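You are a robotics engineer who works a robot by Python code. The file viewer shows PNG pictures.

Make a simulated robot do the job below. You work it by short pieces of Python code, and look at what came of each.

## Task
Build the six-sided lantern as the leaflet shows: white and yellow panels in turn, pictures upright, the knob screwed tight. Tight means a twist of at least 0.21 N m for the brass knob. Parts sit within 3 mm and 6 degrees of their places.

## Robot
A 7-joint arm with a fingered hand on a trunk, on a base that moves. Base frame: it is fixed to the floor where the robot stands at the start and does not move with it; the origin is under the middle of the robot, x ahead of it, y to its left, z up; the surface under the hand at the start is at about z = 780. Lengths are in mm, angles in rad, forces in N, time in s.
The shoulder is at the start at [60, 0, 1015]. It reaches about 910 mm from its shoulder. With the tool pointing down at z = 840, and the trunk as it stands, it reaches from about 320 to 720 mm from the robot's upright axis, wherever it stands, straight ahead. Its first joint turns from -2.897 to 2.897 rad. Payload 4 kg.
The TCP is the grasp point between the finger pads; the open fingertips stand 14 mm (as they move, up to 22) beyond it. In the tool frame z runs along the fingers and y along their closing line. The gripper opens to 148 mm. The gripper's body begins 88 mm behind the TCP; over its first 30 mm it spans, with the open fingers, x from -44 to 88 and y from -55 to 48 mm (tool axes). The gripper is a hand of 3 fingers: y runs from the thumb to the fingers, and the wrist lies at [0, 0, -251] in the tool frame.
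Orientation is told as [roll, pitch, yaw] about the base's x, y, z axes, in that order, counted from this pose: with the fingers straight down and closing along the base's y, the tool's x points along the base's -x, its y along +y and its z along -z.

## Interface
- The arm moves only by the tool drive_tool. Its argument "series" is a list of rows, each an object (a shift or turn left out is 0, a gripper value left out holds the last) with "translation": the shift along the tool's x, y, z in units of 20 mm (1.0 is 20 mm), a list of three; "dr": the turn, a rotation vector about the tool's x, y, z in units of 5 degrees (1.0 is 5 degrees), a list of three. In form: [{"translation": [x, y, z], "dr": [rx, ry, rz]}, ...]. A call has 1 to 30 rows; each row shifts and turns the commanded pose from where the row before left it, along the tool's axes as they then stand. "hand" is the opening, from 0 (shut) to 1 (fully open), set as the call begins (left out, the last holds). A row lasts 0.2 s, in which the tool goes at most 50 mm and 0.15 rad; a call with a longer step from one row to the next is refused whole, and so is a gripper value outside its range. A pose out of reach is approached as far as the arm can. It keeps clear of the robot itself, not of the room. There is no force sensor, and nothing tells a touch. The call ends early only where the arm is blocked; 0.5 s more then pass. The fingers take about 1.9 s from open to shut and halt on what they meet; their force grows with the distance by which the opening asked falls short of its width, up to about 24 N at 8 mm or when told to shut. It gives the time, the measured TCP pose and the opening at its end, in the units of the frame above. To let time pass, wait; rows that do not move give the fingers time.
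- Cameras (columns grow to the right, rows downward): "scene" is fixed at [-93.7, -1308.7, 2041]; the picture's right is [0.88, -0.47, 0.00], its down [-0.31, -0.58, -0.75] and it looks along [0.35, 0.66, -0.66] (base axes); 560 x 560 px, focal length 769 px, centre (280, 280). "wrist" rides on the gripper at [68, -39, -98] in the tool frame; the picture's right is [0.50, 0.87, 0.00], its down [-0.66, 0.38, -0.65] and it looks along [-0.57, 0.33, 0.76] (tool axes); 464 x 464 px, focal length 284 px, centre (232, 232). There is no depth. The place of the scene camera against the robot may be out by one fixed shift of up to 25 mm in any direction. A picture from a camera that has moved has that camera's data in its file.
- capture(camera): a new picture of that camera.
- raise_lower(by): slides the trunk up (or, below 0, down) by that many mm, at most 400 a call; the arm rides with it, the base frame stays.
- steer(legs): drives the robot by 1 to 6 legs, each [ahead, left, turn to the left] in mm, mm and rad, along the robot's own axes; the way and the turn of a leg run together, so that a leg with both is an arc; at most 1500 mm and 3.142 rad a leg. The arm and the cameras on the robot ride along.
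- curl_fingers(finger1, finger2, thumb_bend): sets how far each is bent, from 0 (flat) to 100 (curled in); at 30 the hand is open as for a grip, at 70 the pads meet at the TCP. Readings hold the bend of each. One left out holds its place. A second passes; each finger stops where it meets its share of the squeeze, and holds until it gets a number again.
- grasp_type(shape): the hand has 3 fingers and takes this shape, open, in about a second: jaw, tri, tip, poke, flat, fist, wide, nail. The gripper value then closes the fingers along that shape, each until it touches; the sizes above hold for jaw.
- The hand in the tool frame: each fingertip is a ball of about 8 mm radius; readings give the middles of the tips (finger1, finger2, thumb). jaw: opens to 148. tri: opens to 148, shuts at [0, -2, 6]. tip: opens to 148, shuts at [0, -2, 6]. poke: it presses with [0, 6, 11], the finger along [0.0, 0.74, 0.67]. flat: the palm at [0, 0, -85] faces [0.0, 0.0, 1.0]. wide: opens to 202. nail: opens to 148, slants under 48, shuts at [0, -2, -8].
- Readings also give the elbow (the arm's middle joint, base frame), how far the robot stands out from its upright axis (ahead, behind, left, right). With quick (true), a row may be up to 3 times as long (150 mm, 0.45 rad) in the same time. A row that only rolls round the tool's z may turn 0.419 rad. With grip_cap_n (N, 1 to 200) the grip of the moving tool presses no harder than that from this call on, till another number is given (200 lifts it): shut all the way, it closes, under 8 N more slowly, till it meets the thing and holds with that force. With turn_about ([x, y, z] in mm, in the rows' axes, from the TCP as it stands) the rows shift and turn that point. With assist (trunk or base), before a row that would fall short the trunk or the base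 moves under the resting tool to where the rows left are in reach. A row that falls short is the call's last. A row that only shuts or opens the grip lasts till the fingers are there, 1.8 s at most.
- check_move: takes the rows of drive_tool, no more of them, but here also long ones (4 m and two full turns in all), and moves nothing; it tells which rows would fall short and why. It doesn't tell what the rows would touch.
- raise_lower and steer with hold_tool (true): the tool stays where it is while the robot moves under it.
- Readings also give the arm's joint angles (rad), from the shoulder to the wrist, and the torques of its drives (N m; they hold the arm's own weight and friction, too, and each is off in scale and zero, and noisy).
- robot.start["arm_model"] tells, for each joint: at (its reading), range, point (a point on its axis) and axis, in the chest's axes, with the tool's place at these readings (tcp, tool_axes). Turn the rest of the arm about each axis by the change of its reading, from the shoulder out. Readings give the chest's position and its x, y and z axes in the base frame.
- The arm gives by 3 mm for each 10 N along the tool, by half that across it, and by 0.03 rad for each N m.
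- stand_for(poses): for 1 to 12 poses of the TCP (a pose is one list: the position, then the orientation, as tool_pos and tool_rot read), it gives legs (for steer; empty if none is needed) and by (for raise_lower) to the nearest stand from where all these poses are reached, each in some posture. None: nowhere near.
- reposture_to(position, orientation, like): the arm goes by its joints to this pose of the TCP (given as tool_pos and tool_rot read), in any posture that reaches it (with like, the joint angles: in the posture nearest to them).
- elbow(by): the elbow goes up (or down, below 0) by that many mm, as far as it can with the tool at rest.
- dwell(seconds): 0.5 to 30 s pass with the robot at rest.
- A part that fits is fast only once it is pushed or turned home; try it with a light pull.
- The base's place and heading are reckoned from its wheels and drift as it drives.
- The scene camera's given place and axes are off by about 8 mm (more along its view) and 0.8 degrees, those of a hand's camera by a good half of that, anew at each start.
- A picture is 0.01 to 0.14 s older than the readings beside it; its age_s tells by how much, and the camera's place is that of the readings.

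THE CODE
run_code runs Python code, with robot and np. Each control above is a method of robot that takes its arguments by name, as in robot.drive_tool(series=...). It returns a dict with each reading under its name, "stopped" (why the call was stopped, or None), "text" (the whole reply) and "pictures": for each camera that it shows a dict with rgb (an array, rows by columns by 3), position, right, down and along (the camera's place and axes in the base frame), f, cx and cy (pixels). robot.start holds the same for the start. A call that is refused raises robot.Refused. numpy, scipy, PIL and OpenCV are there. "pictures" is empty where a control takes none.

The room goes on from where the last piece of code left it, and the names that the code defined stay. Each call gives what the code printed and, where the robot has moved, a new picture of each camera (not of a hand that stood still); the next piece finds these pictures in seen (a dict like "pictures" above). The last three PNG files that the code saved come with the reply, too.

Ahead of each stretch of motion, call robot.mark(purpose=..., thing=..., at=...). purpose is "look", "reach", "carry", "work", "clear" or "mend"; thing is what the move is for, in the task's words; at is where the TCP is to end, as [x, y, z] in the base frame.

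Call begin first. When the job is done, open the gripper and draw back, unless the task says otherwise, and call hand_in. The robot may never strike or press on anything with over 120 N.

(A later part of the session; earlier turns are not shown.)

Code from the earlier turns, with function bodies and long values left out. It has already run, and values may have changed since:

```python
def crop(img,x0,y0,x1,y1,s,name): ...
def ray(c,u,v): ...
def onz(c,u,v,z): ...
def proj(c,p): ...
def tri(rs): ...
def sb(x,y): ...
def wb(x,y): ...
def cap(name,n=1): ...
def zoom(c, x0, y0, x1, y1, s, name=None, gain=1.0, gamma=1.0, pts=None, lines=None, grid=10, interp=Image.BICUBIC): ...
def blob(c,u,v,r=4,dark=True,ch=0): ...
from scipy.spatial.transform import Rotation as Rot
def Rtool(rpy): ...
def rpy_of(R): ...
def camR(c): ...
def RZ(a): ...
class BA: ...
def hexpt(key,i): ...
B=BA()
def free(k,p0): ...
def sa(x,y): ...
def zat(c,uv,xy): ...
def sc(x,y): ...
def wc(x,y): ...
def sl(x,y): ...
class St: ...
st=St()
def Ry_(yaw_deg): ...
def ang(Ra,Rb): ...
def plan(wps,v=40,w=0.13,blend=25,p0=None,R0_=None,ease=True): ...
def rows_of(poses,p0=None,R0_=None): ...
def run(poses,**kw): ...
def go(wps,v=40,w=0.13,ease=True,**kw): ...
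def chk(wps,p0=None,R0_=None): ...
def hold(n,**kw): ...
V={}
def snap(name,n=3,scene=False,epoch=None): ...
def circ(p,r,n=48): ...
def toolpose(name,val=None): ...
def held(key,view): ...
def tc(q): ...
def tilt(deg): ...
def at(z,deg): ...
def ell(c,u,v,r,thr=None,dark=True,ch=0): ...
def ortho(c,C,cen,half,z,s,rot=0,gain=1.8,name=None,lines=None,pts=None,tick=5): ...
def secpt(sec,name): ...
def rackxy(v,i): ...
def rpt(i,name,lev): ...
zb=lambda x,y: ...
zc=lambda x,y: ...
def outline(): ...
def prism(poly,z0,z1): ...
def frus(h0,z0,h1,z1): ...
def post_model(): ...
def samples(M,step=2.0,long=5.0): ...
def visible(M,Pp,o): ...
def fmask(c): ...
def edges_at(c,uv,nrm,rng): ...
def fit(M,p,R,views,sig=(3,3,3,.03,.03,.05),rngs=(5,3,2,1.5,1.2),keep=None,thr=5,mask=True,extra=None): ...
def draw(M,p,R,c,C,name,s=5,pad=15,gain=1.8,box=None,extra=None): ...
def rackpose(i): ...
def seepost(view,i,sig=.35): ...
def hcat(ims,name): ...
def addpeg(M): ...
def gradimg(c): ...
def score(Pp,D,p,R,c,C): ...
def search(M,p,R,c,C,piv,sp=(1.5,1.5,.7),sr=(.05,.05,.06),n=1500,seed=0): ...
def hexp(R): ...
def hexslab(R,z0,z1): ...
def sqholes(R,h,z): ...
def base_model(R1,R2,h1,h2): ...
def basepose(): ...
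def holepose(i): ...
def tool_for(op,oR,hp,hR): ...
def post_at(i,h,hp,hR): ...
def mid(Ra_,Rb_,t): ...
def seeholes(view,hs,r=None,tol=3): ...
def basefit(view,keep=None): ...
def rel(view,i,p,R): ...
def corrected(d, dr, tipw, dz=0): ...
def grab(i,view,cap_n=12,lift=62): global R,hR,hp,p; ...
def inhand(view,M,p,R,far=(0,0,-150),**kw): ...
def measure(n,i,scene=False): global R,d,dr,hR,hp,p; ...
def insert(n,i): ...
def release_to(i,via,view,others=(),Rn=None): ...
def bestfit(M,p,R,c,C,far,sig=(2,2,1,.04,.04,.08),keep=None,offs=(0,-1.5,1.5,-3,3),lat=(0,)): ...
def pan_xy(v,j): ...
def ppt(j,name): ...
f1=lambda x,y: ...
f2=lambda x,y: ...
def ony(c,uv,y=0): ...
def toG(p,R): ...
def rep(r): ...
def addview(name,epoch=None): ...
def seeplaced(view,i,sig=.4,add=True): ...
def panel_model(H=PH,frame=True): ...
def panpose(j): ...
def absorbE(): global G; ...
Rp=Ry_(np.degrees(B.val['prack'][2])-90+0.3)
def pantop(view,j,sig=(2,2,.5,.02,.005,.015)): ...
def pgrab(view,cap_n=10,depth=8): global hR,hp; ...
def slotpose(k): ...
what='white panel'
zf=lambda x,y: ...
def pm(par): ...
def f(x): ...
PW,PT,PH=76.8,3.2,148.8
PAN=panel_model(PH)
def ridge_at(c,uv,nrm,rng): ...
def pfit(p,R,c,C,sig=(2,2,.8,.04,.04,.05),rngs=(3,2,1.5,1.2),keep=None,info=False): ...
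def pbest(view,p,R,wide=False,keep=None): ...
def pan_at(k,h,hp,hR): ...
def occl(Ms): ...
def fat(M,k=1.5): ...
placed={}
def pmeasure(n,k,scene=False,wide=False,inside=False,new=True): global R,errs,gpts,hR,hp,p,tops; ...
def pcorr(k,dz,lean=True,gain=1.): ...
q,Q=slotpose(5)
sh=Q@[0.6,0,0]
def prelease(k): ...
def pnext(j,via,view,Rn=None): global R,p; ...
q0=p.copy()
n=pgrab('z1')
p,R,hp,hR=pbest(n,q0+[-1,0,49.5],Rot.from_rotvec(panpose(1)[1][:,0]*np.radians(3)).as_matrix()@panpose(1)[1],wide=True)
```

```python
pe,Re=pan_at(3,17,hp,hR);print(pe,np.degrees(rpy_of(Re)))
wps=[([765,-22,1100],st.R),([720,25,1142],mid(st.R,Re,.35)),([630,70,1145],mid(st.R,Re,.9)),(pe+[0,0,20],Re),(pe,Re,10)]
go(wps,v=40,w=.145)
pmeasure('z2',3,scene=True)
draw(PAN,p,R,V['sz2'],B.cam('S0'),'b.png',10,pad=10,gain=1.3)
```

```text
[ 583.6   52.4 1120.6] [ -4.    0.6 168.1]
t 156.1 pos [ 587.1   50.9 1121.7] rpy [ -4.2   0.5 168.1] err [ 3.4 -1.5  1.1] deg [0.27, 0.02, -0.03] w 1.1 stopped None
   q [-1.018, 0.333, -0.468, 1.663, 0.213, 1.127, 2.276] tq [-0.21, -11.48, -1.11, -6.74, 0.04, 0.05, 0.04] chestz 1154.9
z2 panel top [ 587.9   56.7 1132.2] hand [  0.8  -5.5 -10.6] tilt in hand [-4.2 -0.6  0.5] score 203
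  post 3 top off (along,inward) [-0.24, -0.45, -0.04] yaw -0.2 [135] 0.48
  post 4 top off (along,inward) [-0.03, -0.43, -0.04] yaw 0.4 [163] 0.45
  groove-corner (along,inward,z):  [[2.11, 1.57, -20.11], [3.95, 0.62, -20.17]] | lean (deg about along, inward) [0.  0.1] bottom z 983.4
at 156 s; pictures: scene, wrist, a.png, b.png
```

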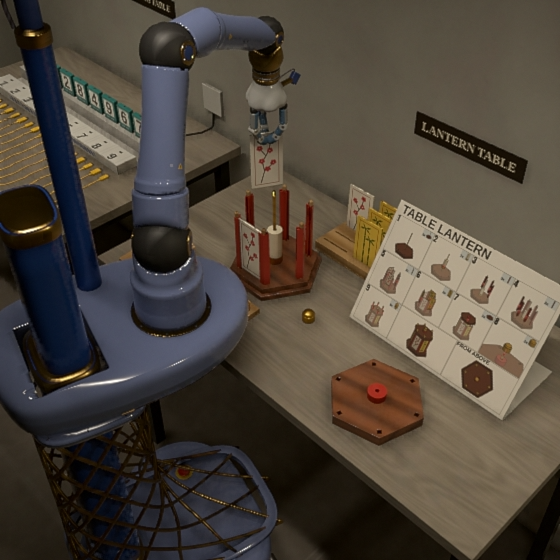

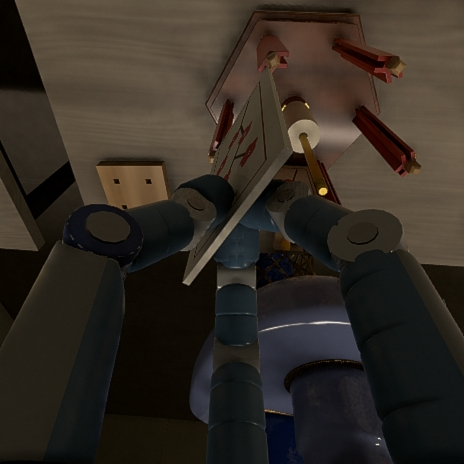

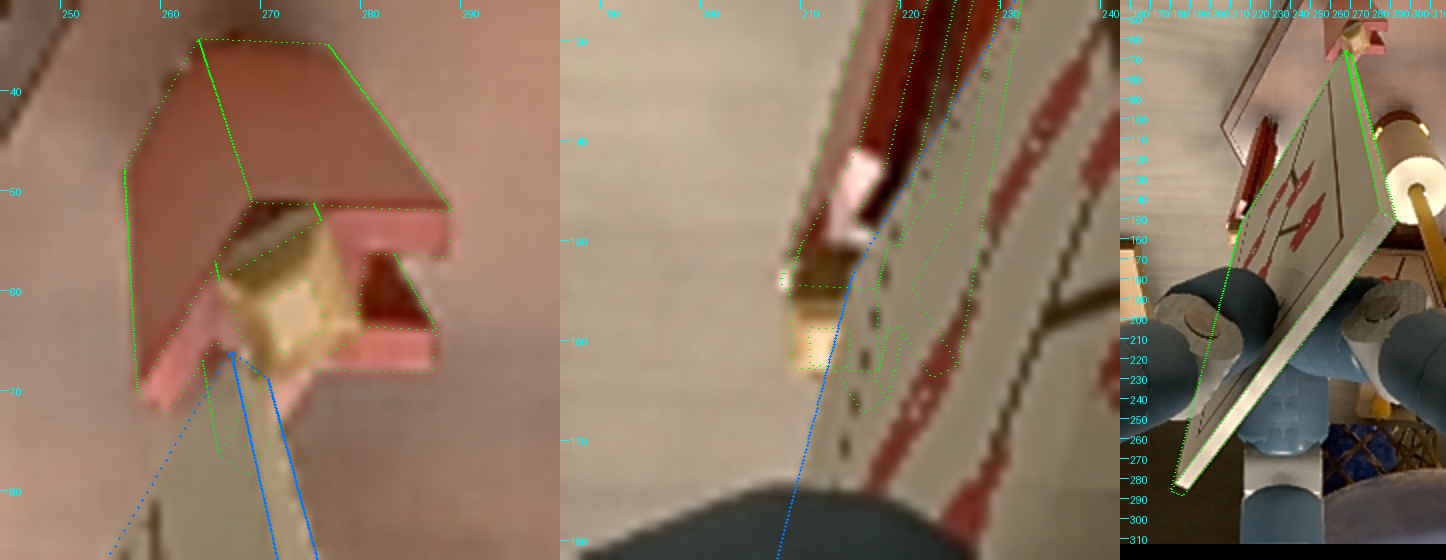

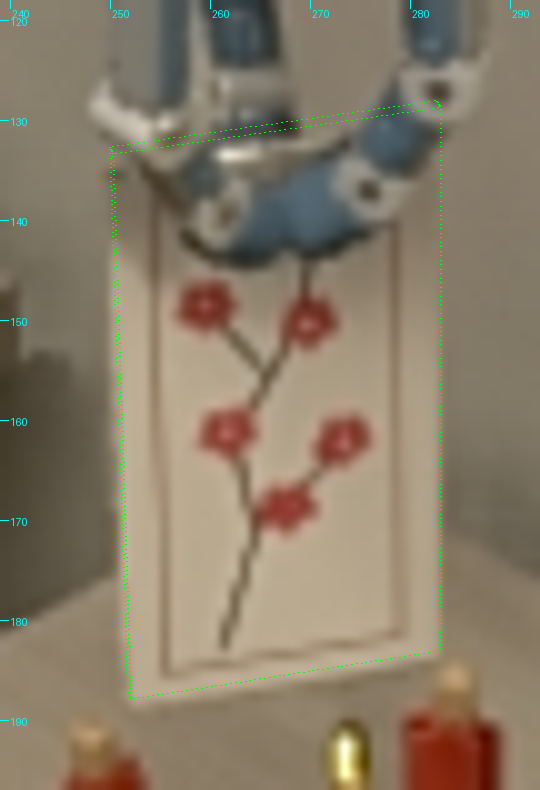

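```python
ZPRI=[None]
_pfit=pfit
def pfit(p,R,c,C,sig=(2,2,.8,.04,.04,.05),rngs=(3,2,1.5,1.2),keep=None,info=False):
    if ZPRI[0] is not None:
        v=p-C['position'];p=p+v*(ZPRI[0]-p[2])/v[2];sig=(2,2,.15,.04,.04,.05)
    return _pfit(p,R,c,C,sig,rngs,keep)
_pbest=pbest;HZ=[-8.0]
def pbest(view,p,R,wide=False,keep=None):
    tp,tR=toolpose(view);h=tR.T@(p-tp);h[2]=HZ[0];ZPRI[0]=(tp+tR@h)[2];out=_pbest(view,tp+tR@h,R,wide,keep);ZPRI[0]=None;return out
HZ[0]=-8.3;hp=np.array([0,-4.2,-8.3])
pmeasure('z2',3,new=False)
```

```text
z2 panel top [ 587.1   56.1 1129.9] hand [ 0.1 -4.6 -8.4] tilt in hand [-3.9 -0.4  0.6] score 194
  post 3 top off (along,inward) [-0.16, -0.45, -0.01] yaw 0.5 [138] 0.53
  post 4 top off (along,inward) [0.02, -0.42, -0.03] yaw 0.4 [161] 0.45
  groove-corner (along,inward,z):  [[2.0, 1.48, -17.92], [3.8, 0.56, -17.77]] | lean (deg about along, inward) [ 0.2 -0.1] bottom z 981.1
at 156 s; pictures: a.png
```

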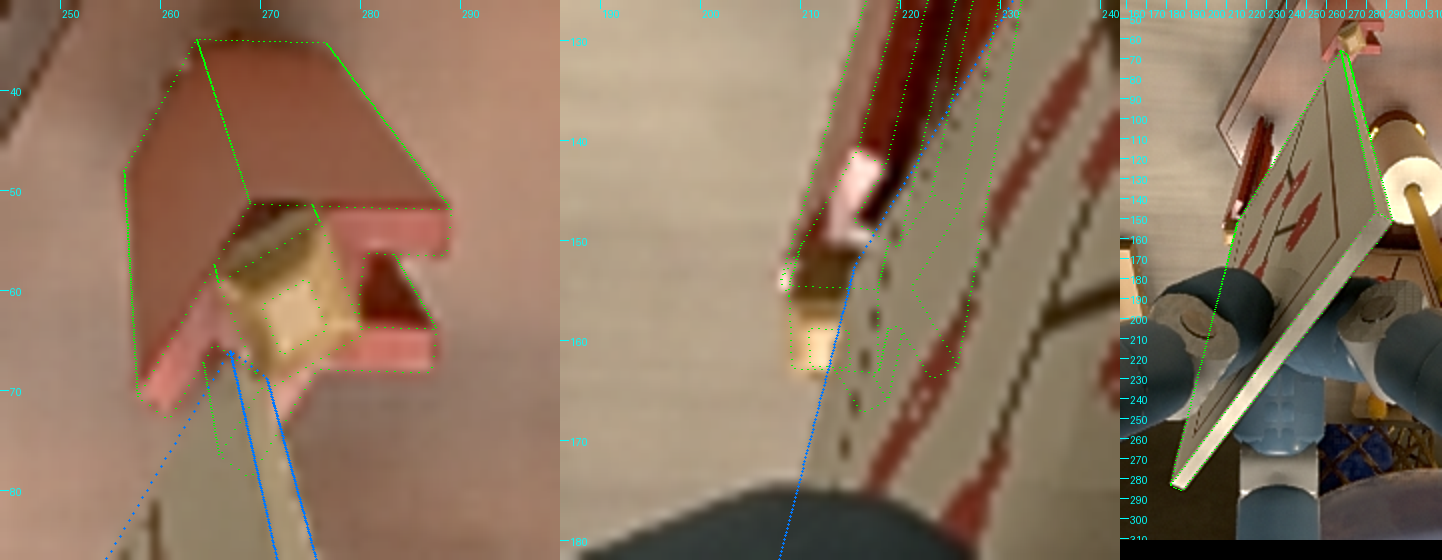

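```python
pc,Rc=pcorr(3,0,lean=False,gain=.8);h=errs[:,2].mean()
go([(pc+[0,0,-2],Rc,3),(pc+[0,0,h+3.0],Rc,5)])
pmeasure('z3',3)
```

```text
t 157.8 pos [ 580.8   51.4 1106.4] rpy [ -4.2   0.5 167.6] err [-0.4 -0.9  0.7] deg [0.27, 0.02, 0.07] w 0.5 stopped None
   q [-1.023, 0.339, -0.463, 1.705, 0.216, 1.082, 2.283] tq [-0.34, -12.14, -1.17, -6.33, 0.02, -0.07, 0.09] chestz 1154.9
z3 panel top [ 581.3   55.9 1114.6] hand [ 0.2 -4.8 -8.4] tilt in hand [-4.   0.   0.1] score 184
  post 3 top off (along,inward) [0.99, 0.02, -0.03] yaw -1.8 [158] 0.45
  post 4 top off (along,inward) [1.4, -0.01, 0.01] yaw 0.0 [155] 0.47
  groove-corner (along,inward,z):  [[-1.36, 0.2, -2.93], [0.68, -0.61, -2.16]] | lean (deg about along, inward) [ 0.2 -0.5] bottom z 965.8
at 158 s; pictures: scene, wrist, a.png
```

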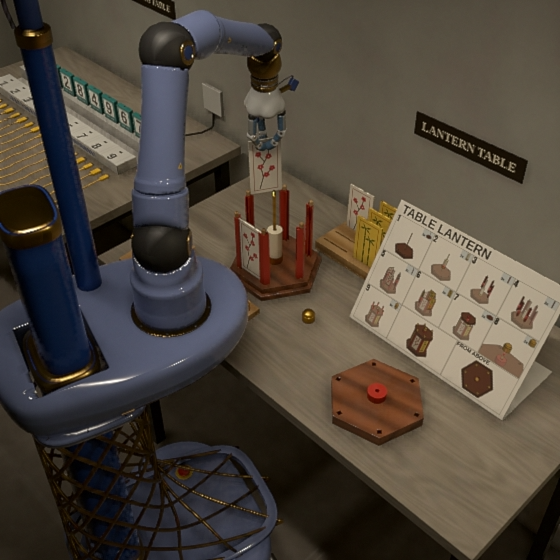

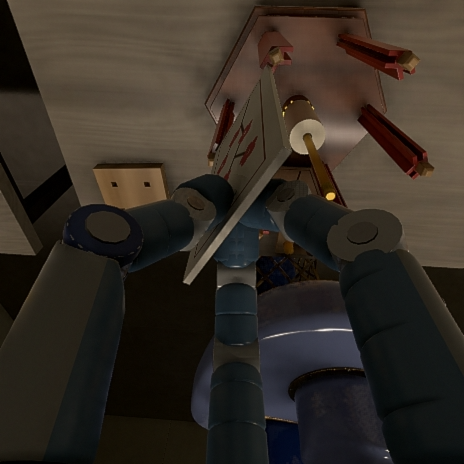

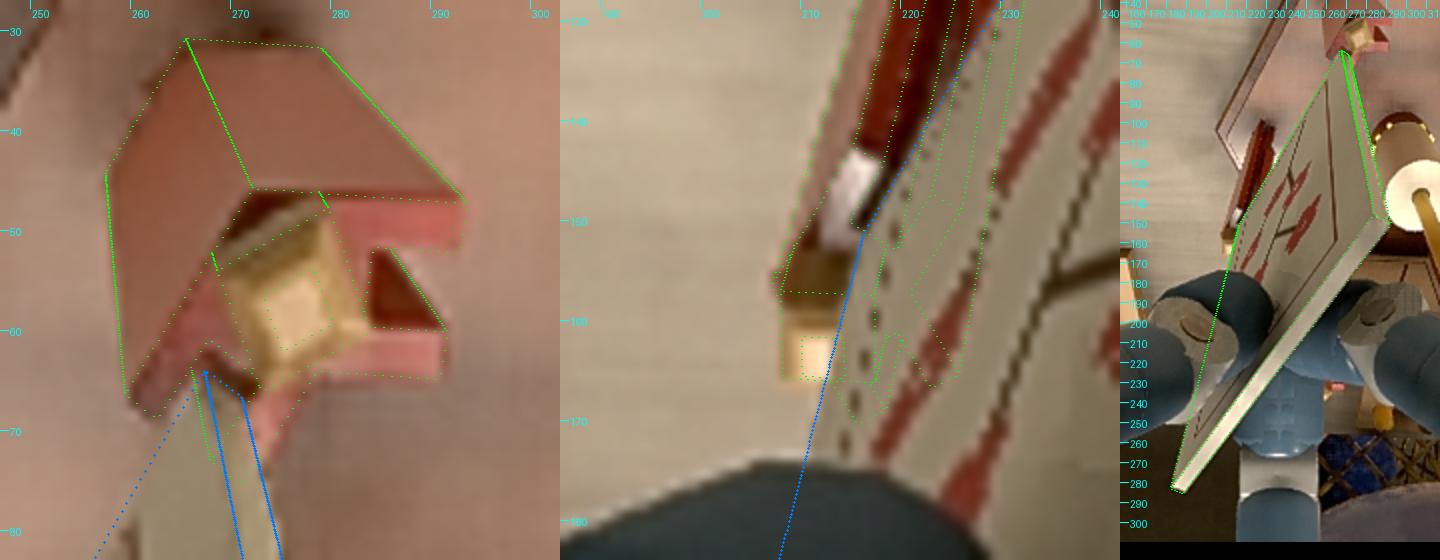

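```python
pc,Rc=pcorr(3,0,lean=False,gain=.9)
go([(pc,Rc,1),(pc+[0,0,-10],Rc,2.5)])
pmeasure('z4',3,inside=True)
```

```text
t 159.4 pos [ 582.9   52.1 1096.3] rpy [ -4.1   0.5 167.1] err [ 1.4 -0.3  0.6] deg [0.15, 0.04, 0.09] w 0.0 stopped None
   q [-1.021, 0.351, -0.461, 1.719, 0.225, 1.058, 2.285] tq [-0.4, -12.28, -1.31, -6.06, 0.03, -0.09, 0.06] chestz 1154.9
z4 panel top [ 583.5   55.4 1105. ] hand [ 0.3 -4.  -8.5] tilt in hand [-3.9 -0.4  0.7] score 180
  post 3 top off (along,inward) [-0.49, -0.04, -0.03] yaw -1.2 [142] 0.46
  post 4 top off (along,inward) [0.58, 0.2, 0.05] yaw 0.4 [141] 0.47
  groove-corner (along,inward,z):  [[-1.6, -0.69, -0.05], [1.1, 0.09, 0.05]] | lean (deg about along, inward) [ 0.2 -0.1] bottom z 956.2
at 159 s; pictures: scene, wrist, a.png
```

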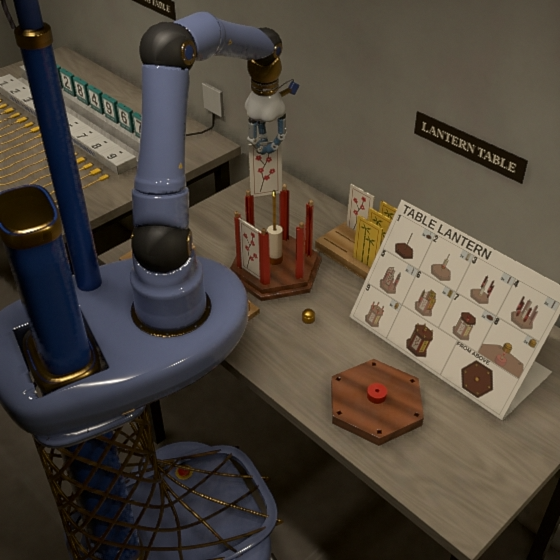

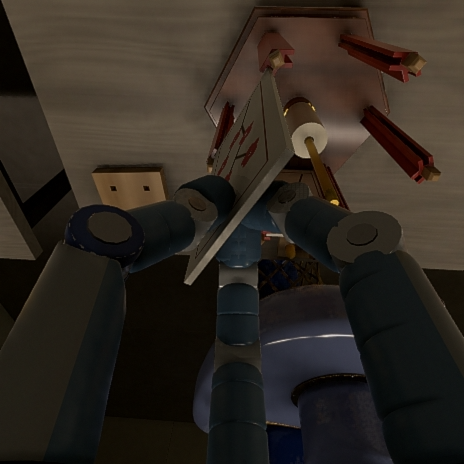

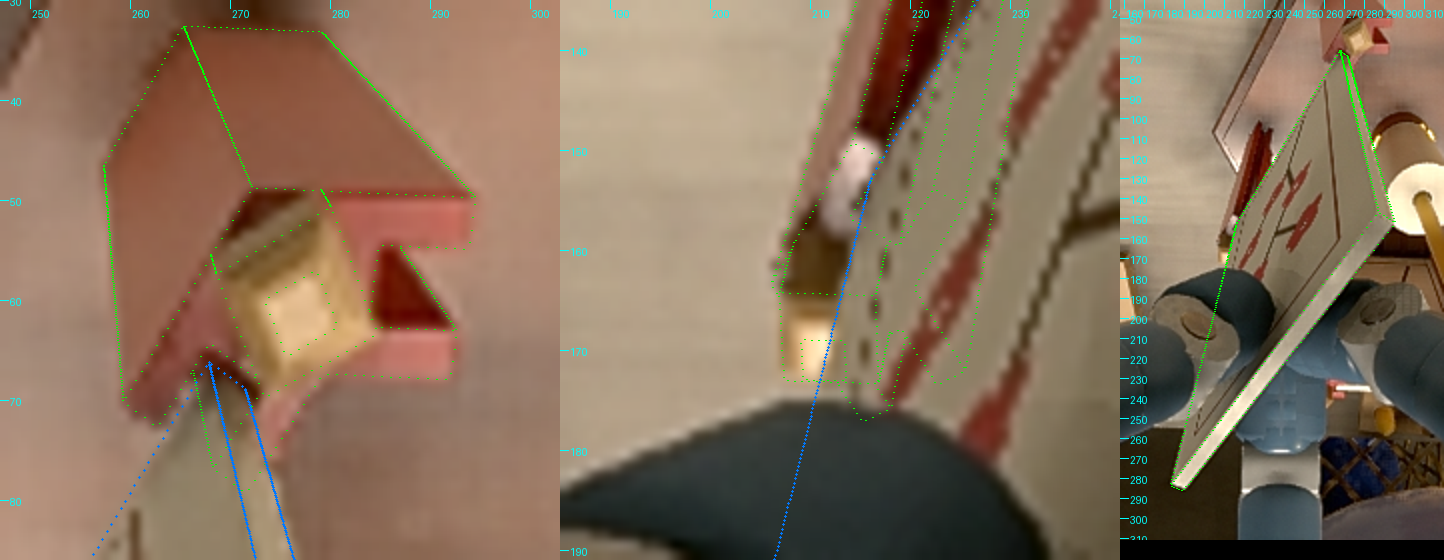

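```python
def pslide(k,n):
    dz=(p+R@[0,0,-PH])[2]-813.3-0.3
    robot.mark(purpose='work',thing=what,at=[float(st.p[0]),float(st.p[1]),float(st.p[2]-dz)])
    go([(st.p+[0,0,-8],st.R,6),(st.p+[0,0,-dz+14],st.R,18),(st.p+[0,0,-dz],st.R,6)])
    c=snap(n,scene=True);addview(n);C=B.cam(n);q,Q=slotpose(k)
    hcat([draw(PAN,q+[0,0,149.5],Q,c,C,None,4,box=(150,100,340,330)),zoom(V['s'+n],215,170,335,305,6,None,1.4)],'a.png')
pslide(3,'z5')
```

```text
t 161.9 pos [582.8  53.1 955.6] rpy [ -4.1   0.5 167.1] err [1.3 0.7 2.4] deg [0.15, 0.04, 0.09] w 0.0 stopped None
   q [-0.942, 0.571, -0.367, 1.873, 0.367, 0.702, 2.159] tq [-0.16, -12.02, -0.8, -3.97, 0.13, 0.14, 0.04] chestz 1155.0
at 162 s; pictures: scene, wrist, a.png
```

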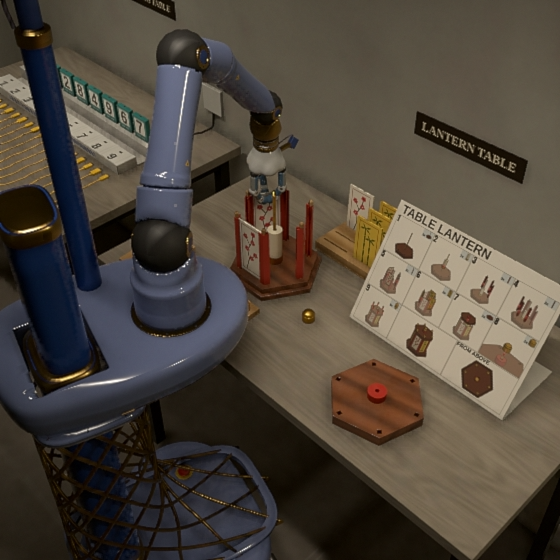

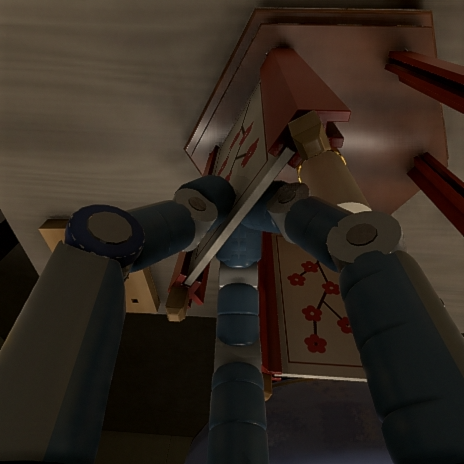

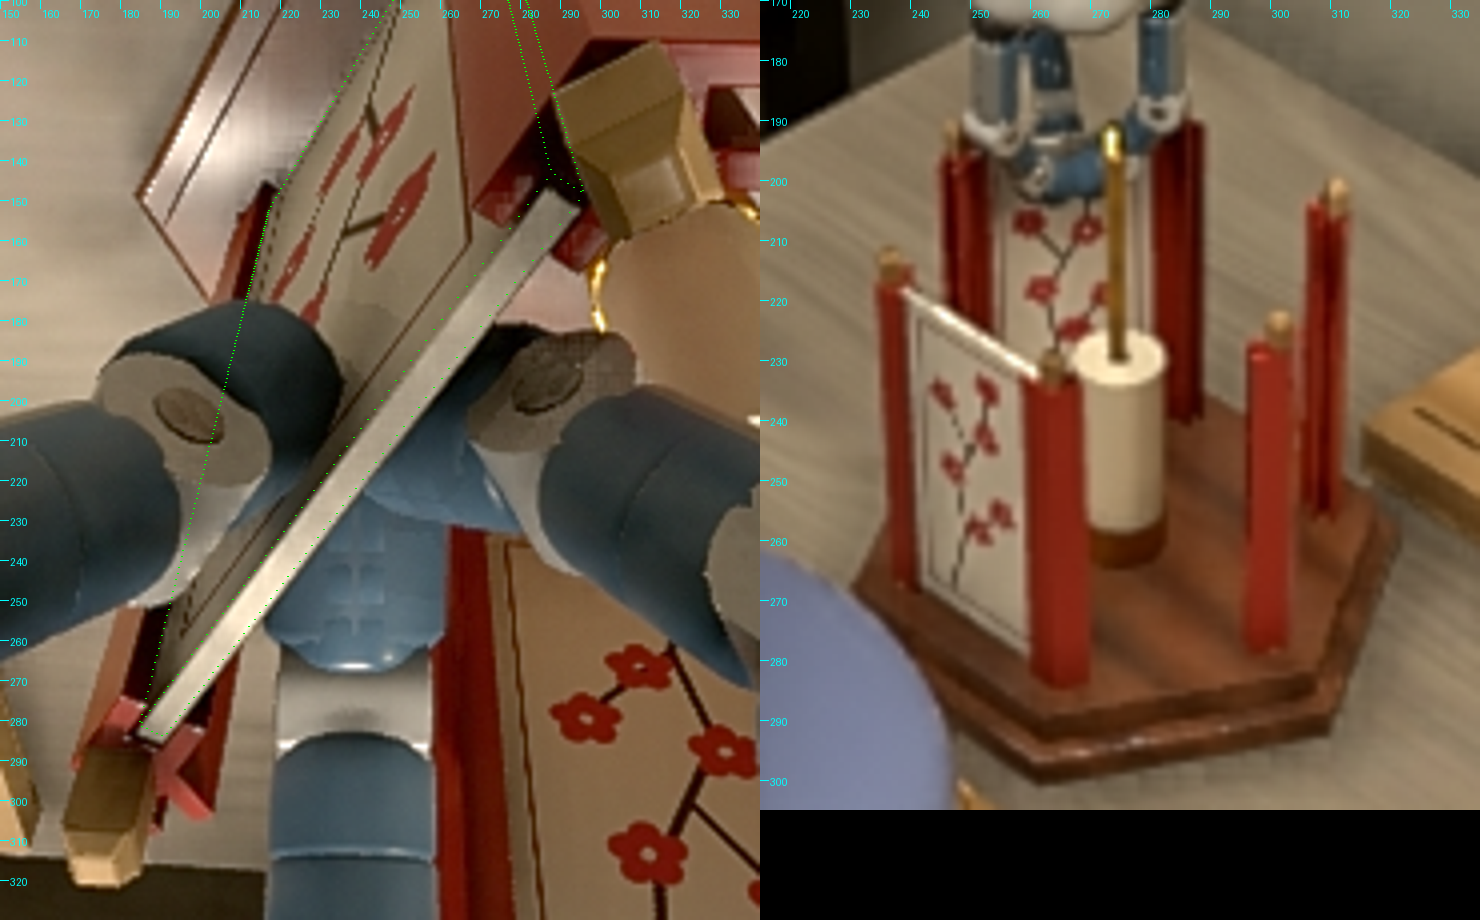

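```python
prelease(3)
pnext(2,[([640,70,1030],Ry_(-160)),([760,15,1020],Ry_(-90))],'aa1')
```

```text
t 163.0 pos [582.4  54.2 956.2] rpy [ -4.1   0.5 167.1] err [0.9 1.8 0.5] deg [0.15, 0.04, 0.09] w 19.7 stopped None
   q [-0.944, 0.567, -0.367, 1.874, 0.365, 0.702, 2.162] tq [-0.33, -13.82, -1.47, -5.05, 0.03, -0.02, 0.07] chestz 1154.9
t 167.5 pos [820.6  -8.8 966. ] rpy [ -0.2   0.  -74.1] err [1.3 0.3 0. ] deg [-0.05, 0.17, -0.34] w 22.7 stopped None
   q [-0.351, 1.114, 0.023, 0.733, -0.021, 1.297, 0.093] tq [-0.36, -20.53, -0.03, -6.31, -0.01, 0.06, 0.12] chestz 1154.9
aa1 panel 2 [819.2  -8.3 934. ] [-1.   0.1 -0.1] {'n': [81], 'rms': 0.45, 'sd': [0.13, 0.09, 0.35, 0.11, 0.2, 0.13]}
at 168 s; pictures: scene, wrist, b.png
```

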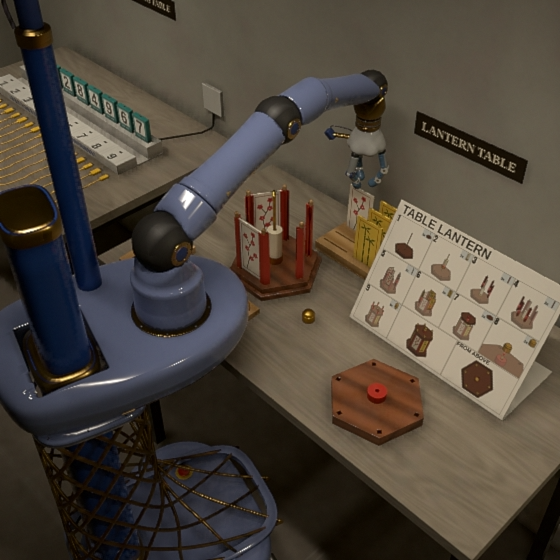

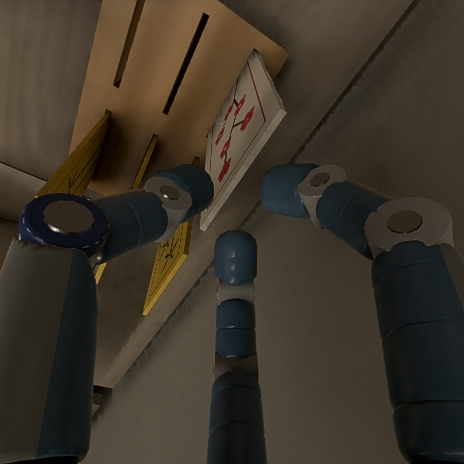

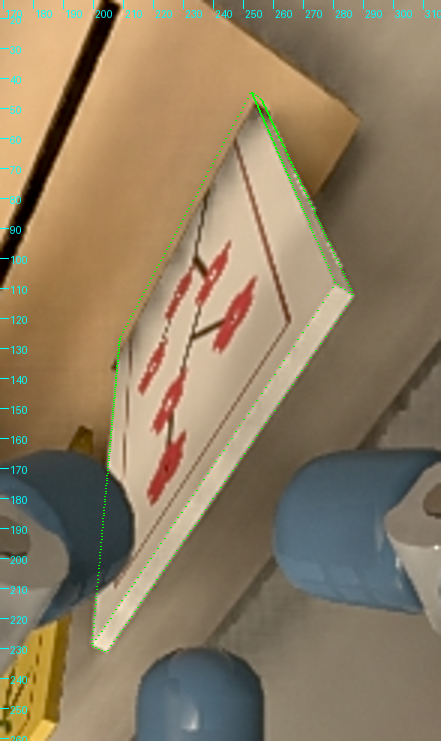

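```python
def ptake(j,view):
    global p,R,hp,hR
    q0=p.copy();n=pgrab(view);tp,tR=toolpose(n)
    Q0=Rot.from_rotvec(panpose(j)[1][:,0]*np.radians(3)).as_matrix()@panpose(j)[1]
    p,R,hp,hR=_pbest(n,q0+[-1,0,50.],Q0,wide=True);HZ[0]=float(np.clip(.5*hp[2]+.5*(-7.8),-9,-6.5))
    p,R,hp,hR=pbest(n,p,R);draw(PAN,p,R,V[n],B.cam(n),'b.png',3,pad=20)
goal=slotpose(1)[0]+[0,0,141]
ptake(2,'aa1')
pe,Re=pan_at(1,17,hp,hR);print(pe,np.degrees(rpy_of(Re)))
wps=[([785,-19,1075],st.R),([735,-35,1142],mid(st.R,Re,.3)),([655,-72,1143],mid(st.R,Re,.9)),(pe+[0,0,20],Re),(pe,Re,10)]
chk([w[:2] for w in wps]+[(pe-[0,0,170],Re)])
```

```text
t 168.9 pos [821.8  -7.2 926. ] rpy [ -0.2   0.  -74.1] err [0.6 0.4 0. ] deg [-0.05, 0.17, -0.34] w 22.7 stopped None
   q [-0.353, 1.173, 0.023, 0.738, -0.023, 1.232, 0.096] tq [-0.4, -20.48, 0.16, -6.48, 0.02, 0.0, 0.08] chestz 1154.9
t 170.2 pos [821.8  -7.1 925.8] rpy [ -0.1   0.  -74.1] err [ 0.6  0.5 -0.2] deg [-0.02, 0.06, -0.34] w 3.0 stopped None
   q [-0.353, 1.173, 0.023, 0.738, -0.023, 1.23, 0.096] tq [-0.3, -20.55, 0.11, -6.54, -0.01, 0.1, 0.08] chestz 1154.9
[[7.3, 4.7, 5.3], [-7.3, 4.9, 6.0], [0.3, -9.3, 5.6]]
t 171.8 pos [822.9  -7.5 977.5] rpy [ -0.1   0.  -74.1] err [1.7 0.1 1.5] deg [-0.02, 0.06, -0.34] w 2.9 stopped None
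   q [-0.353, 1.114, 0.024, 0.698, -0.023, 1.33, 0.094] tq [-0.44, -20.22, 0.07, -6.69, -0.03, 0.15, 0.08] chestz 1154.9
[[6.3, 3.9, 4.9], [-6.4, 3.2, 5.6], [0.3, -9.3, 5.6]]
aa1L panel top [817.3  -9.3 986.6] hand [ 0.1 -4.8 -9.5] tilt in hand [-4.1 -0.8  1.3] score 224
aa1L panel top [817.7  -9.5 985.8] hand [-0.1 -4.5 -8.7] tilt in hand [-4.  -0.7  1.3] score 221
[ 620.2  -70.9 1120.1] [-4.   0.8 48.1]
every row is in reach
fingertips at the last pose, as now bent (base frame): [[613.0, -72.0, 945.0], [622.0, -63.0, 945.0], [627.0, -77.0, 945.0]]
at 172 s; pictures: scene, wrist, b.png
```

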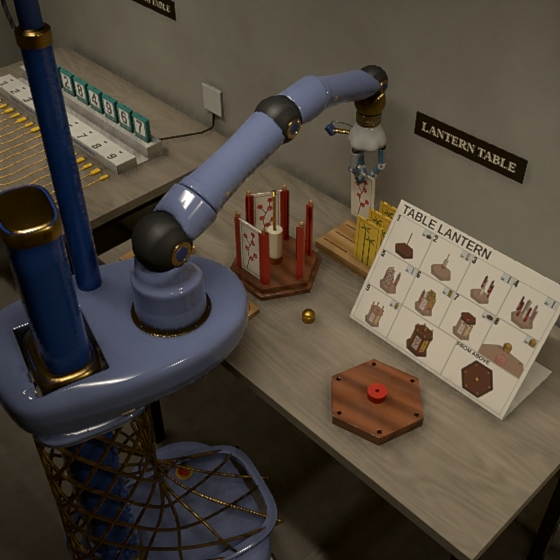

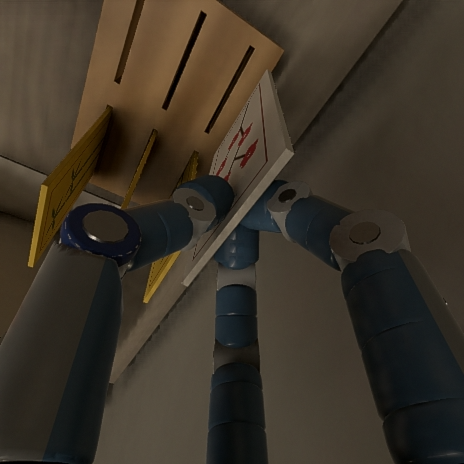

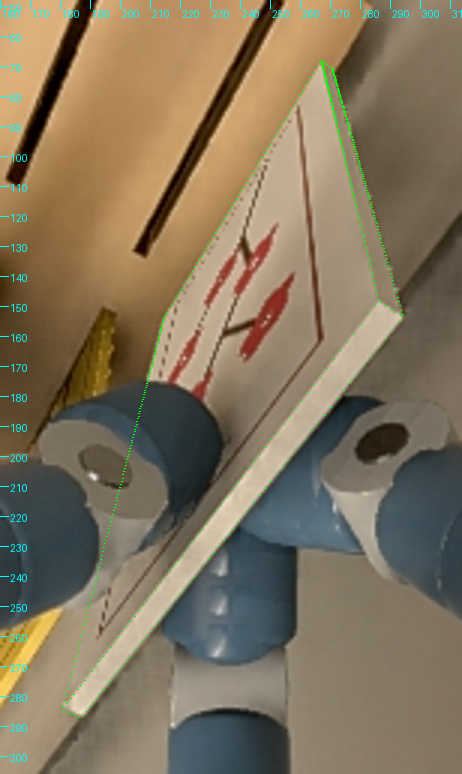

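```python
go(wps,v=40,w=.145)
pmeasure('aa2',1)
```

```text
t 176.2 pos [ 620.1  -72.  1120.6] rpy [-3.9  0.7 47.8] err [-0.1 -1.1  0.5] deg [0.07, 0.07, -0.3] w 3.5 stopped None
   q [-0.065, 0.264, 0.435, 1.754, -0.199, 1.143, -1.831] tq [-0.31, -10.73, 0.65, -6.34, -0.11, 0.04, 0.11] chestz 1154.9
aa2 panel top [ 623.   -74.1 1129.4] hand [-0.3 -4.7 -8.7] tilt in hand [-3.8 -0.5  1. ] score 204
  post 1 top off (along,inward) [0.25, 1.11, -0.09] yaw -0.4 [159] 0.45
  post 2 top off (along,inward) [-0.13, 0.53, -0.03] yaw -0.2 [145] 0.44
  groove-corner (along,inward,z):  [[0.67, 1.82, -17.5], [1.91, 1.37, -17.22]] | lean (deg about along, inward) [ 0.2 -0.2] bottom z 980.6
at 176 s; pictures: scene, wrist, a.png
```

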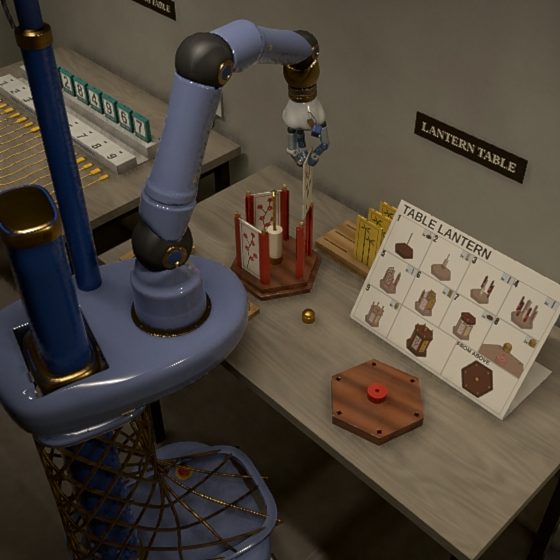

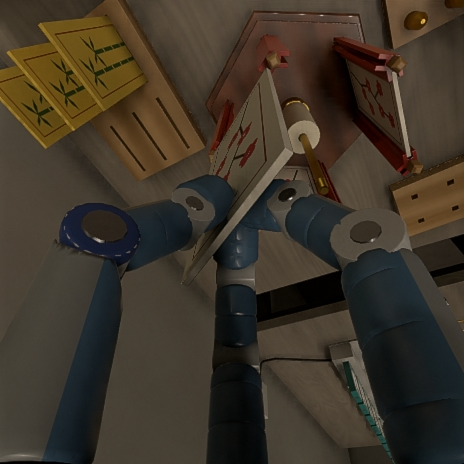

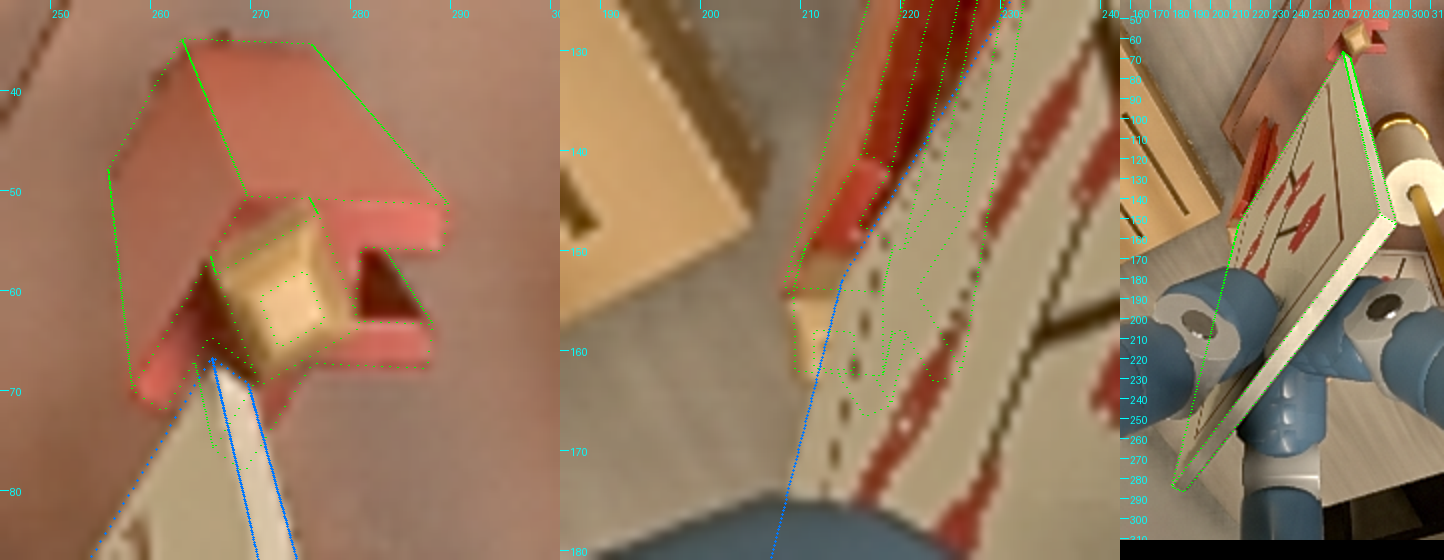

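```python
def pdown(k,n):
    pc,Rc=pcorr(k,0,lean=False,gain=.85);h=errs[:,2].mean()
    go([(pc+[0,0,-2],Rc,3),(pc+[0,0,h+3.0],Rc,5)])
    pmeasure(n,k)
def pgood(): return abs(errs[:,0].mean())<1.2 and np.abs(errs[:,1]).max()<1.1 and -4.5<errs[:,2].mean()<-0.8
def penter(k,n):
    pc,Rc=pcorr(k,0,lean=False,gain=.95)
    go([(pc,Rc,1),(pc+[0,0,-10],Rc,2.5)])
    pmeasure(n,k,inside=True)
pdown(1,'aa3')
if pgood(): penter(1,'aa4')
```

```text
t 177.5 pos [ 619.4  -69.1 1106.7] rpy [-4.   0.8 47.7] err [-0.6  0.1  1. ] deg [-0.01, 0.06, -0.12] w 3.5 stopped None
   q [-0.073, 0.283, 0.433, 1.777, -0.209, 1.105, -1.813] tq [-0.4, -10.85, 0.8, -6.08, -0.17, 0.0, 0.09] chestz 1154.9
aa3 panel top [ 622.4  -71.6 1114.8] hand [-0.3 -4.7 -8.8] tilt in hand [-3.8 -0.5  1. ] score 205
  post 1 top off (along,inward) [-0.49, 1.66, -0.02] yaw -0.6 [164] 0.45
  post 2 top off (along,inward) [-0.09, 1.18, 0.03] yaw -0.5 [153] 0.48
  groove-corner (along,inward,z):  [[-1.22, 0.18, -2.94], [0.79, -0.13, -2.49]] | lean (deg about along, inward) [ 0.2 -0.3] bottom z 966.0
t 178.9 pos [ 620.2  -68.4 1095.4] rpy [-4.   0.8 47.1] err [ 0.3  0.9 -0.3] deg [-0.05, 0.02, -0.48] w 3.5 stopped None
   q [-0.077, 0.295, 0.429, 1.792, -0.218, 1.079, -1.798] tq [-0.46, -11.08, 0.94, -5.94, -0.14, 0.03, 0.1] chestz 1154.9
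aa4 panel top [ 623.2  -71.3 1104.3] hand [-0.3 -4.8 -8.8] tilt in hand [-3.8 -0.4  1. ] score 184
  post 1 top off (along,inward) [-0.11, 2.01, -0.05] yaw -0.3 [164] 0.48
  post 2 top off (along,inward) [0.26, 1.49, 0.04] yaw -0.4 [140] 0.48
  groove-corner (along,inward,z):  [[-1.26, 0.59, -0.06], [0.74, 0.92, 0.06]] | lean (deg about along, inward) [ 0.2 -0.4] bottom z 955.5
at 179 s; pictures: scene, wrist, a.png
```

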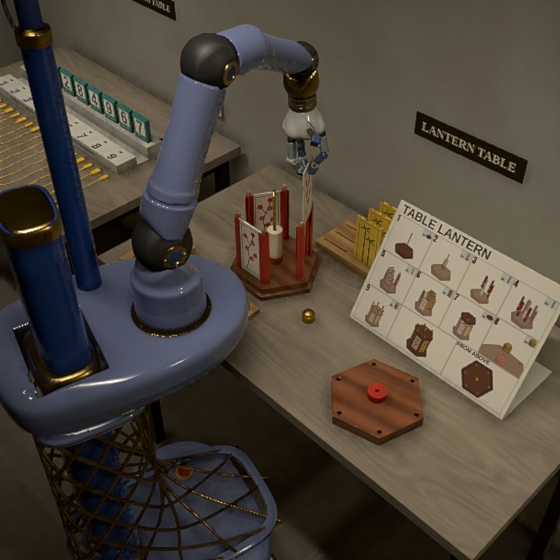

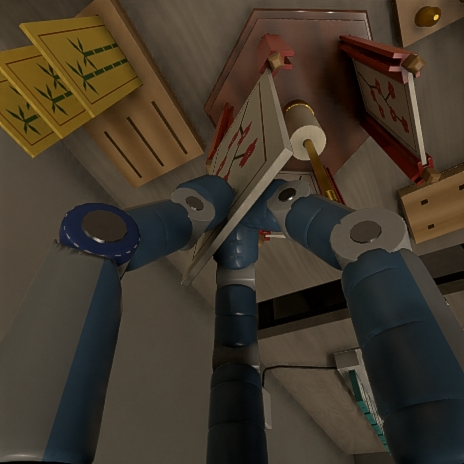

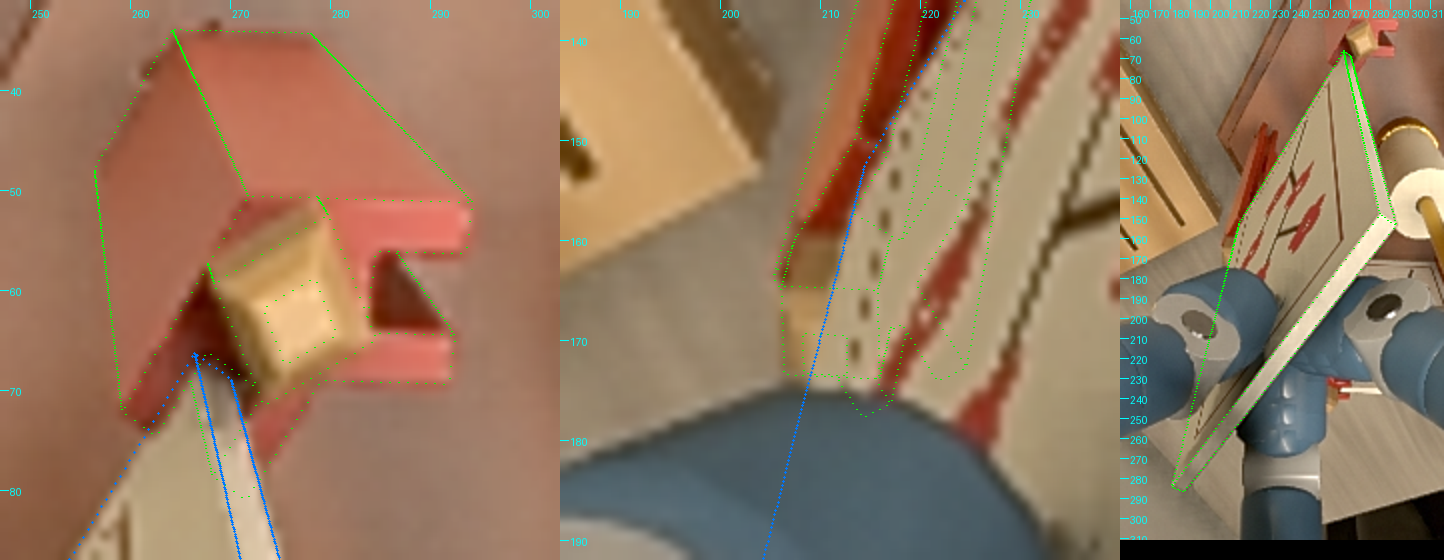

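```python
def pslide(k,n):
    q,Q=slotpose(k);dz=(p+R@[0,0,-PH])[2]-813.3-0.3
    e=errs.mean(0);sh=Q@np.clip([e[0],e[1],0],-.7,.7)*.8
    robot.mark(purpose='work',thing=what,at=[float(st.p[0]),float(st.p[1]),float(st.p[2]-dz)])
    go([(st.p+sh+[0,0,-8],st.R,6),(st.p+sh+[0,0,-dz+14],st.R,18),(st.p+sh+[0,0,-dz],st.R,6)])
    c=snap(n,scene=True);addview(n);C=B.cam(n)
    hcat([draw(PAN,q+[0,0,149.5],Q,c,C,None,4,box=(150,100,340,330)),zoom(V['s'+n],215,170,335,305,6,None,1.4)],'a.png')
pslide(1,'aa5')
```

```text
t 181.5 pos [619.5 -68.3 955.6] rpy [-4.   0.8 47.1] err [0.2 0.8 1.7] deg [-0.05, 0.02, -0.48] w 3.5 stopped None
   q [-0.171, 0.518, 0.325, 1.951, -0.354, 0.712, -1.663] tq [-0.83, -12.1, 0.94, -4.82, -0.15, -0.11, 0.13] chestz 1152.4
at 182 s; pictures: scene, wrist, a.png
```

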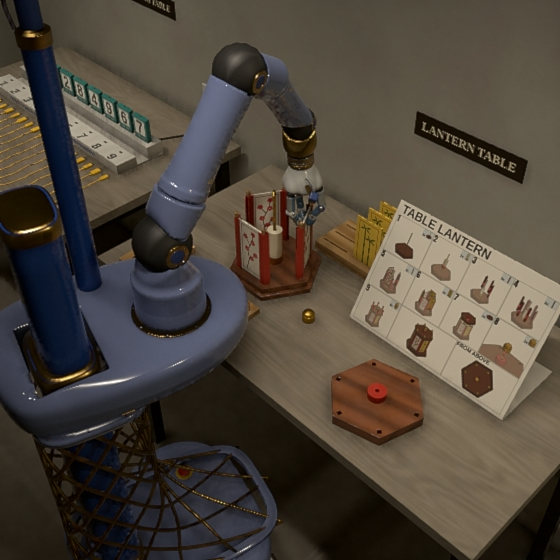

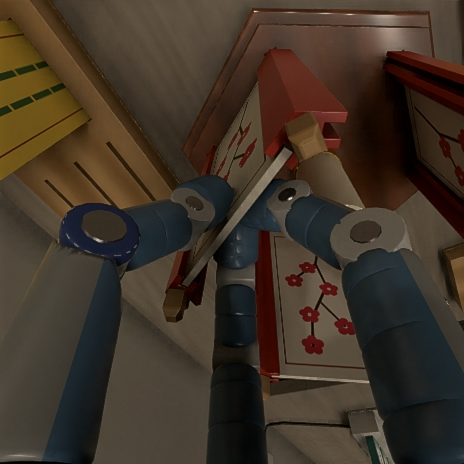

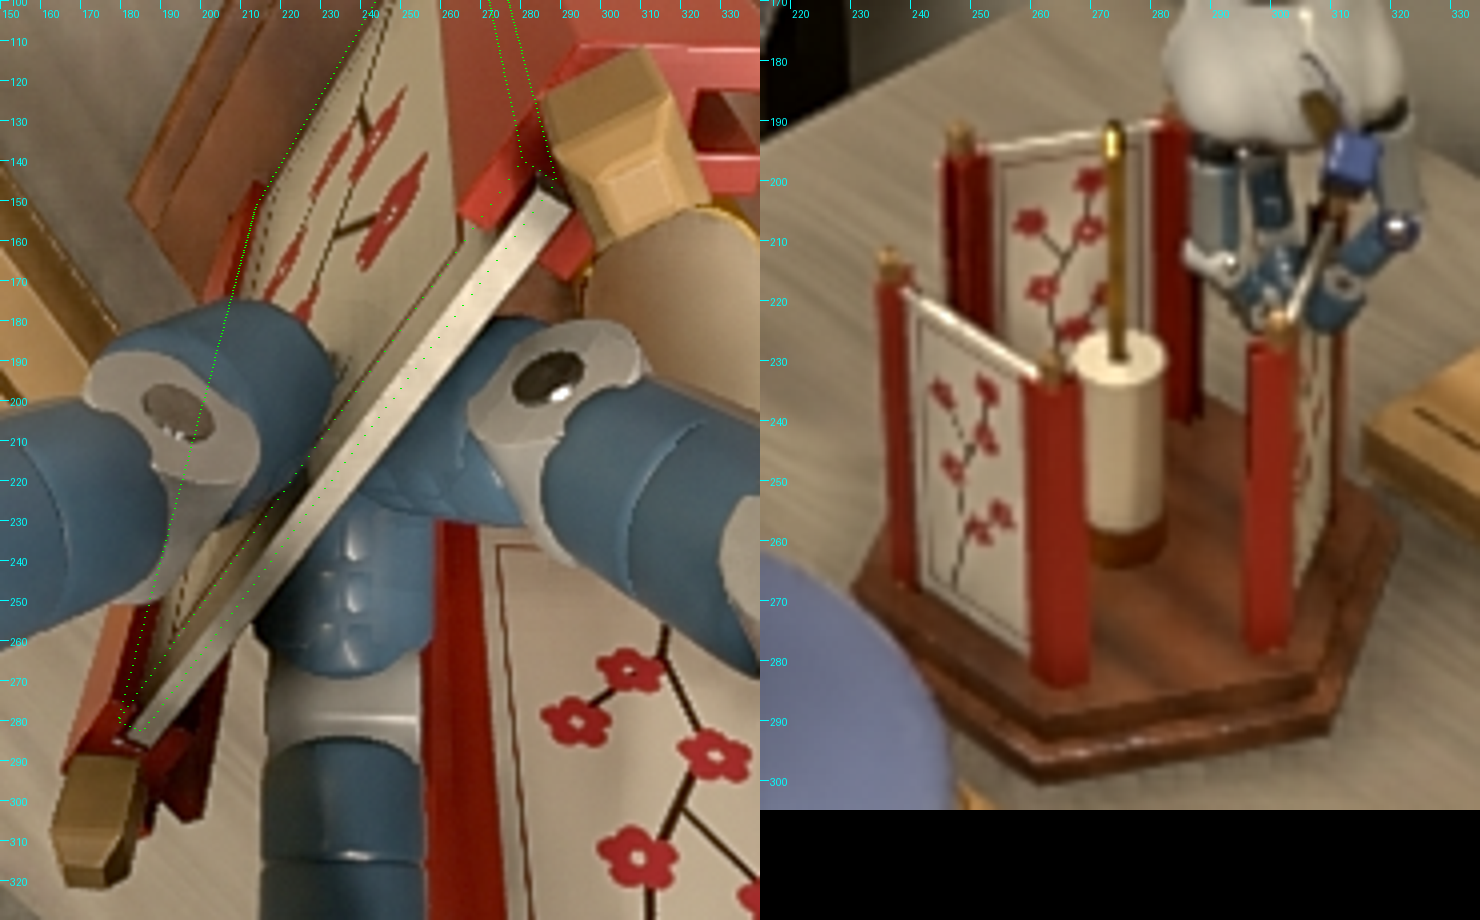

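```python
lt=tri([ray(B.cam('S0'),401.4,199.4),ray(B.cam('x1'),453,38)]);print(lt, 'v',lt[0]@[-.282,.959,0],panpose(3)[0]@[-.282,.959,0])
prelease(1);what='yellow panel'
pnext(3,[([670,-90,1020],Ry_(5))],'ab1')
```

```text
(array([ 783.7, -212.2, 1045.5]), [0.5, 0.5]) v -424.48794590747696 -338.6876113482297
t 182.6 pos [620.  -69.4 956.9] rpy [-4.   0.8 47.1] err [ 0.7 -0.3  0.5] deg [-0.05, 0.02, -0.48] w 23.3 stopped None
   q [-0.169, 0.515, 0.326, 1.951, -0.353, 0.717, -1.665] tq [-0.31, -13.04, 1.1, -4.81, -0.1, 0.1, 0.08] chestz 1152.4
t 187.2 pos [ 767.9 -127.8  965.8] rpy [  0.    0.1 -74. ] err [ 1.5  0.  -0.2] deg [0.11, 0.03, -0.28] w 23.8 stopped None
   q [-0.237, 0.792, -0.075, 1.356, 0.068, 0.997, -0.129] tq [-0.12, -17.77, -0.26, -5.56, 0.01, 0.05, 0.06] chestz 1152.4
ab1 panel 3 [ 765.8 -128.   933.7] [-1.  0. -0.] {'n': [79], 'rms': 0.4, 'sd': [0.14, 0.1, 0.37, 0.11, 0.2, 0.14]}
at 187 s; pictures: scene, wrist, b.png
```

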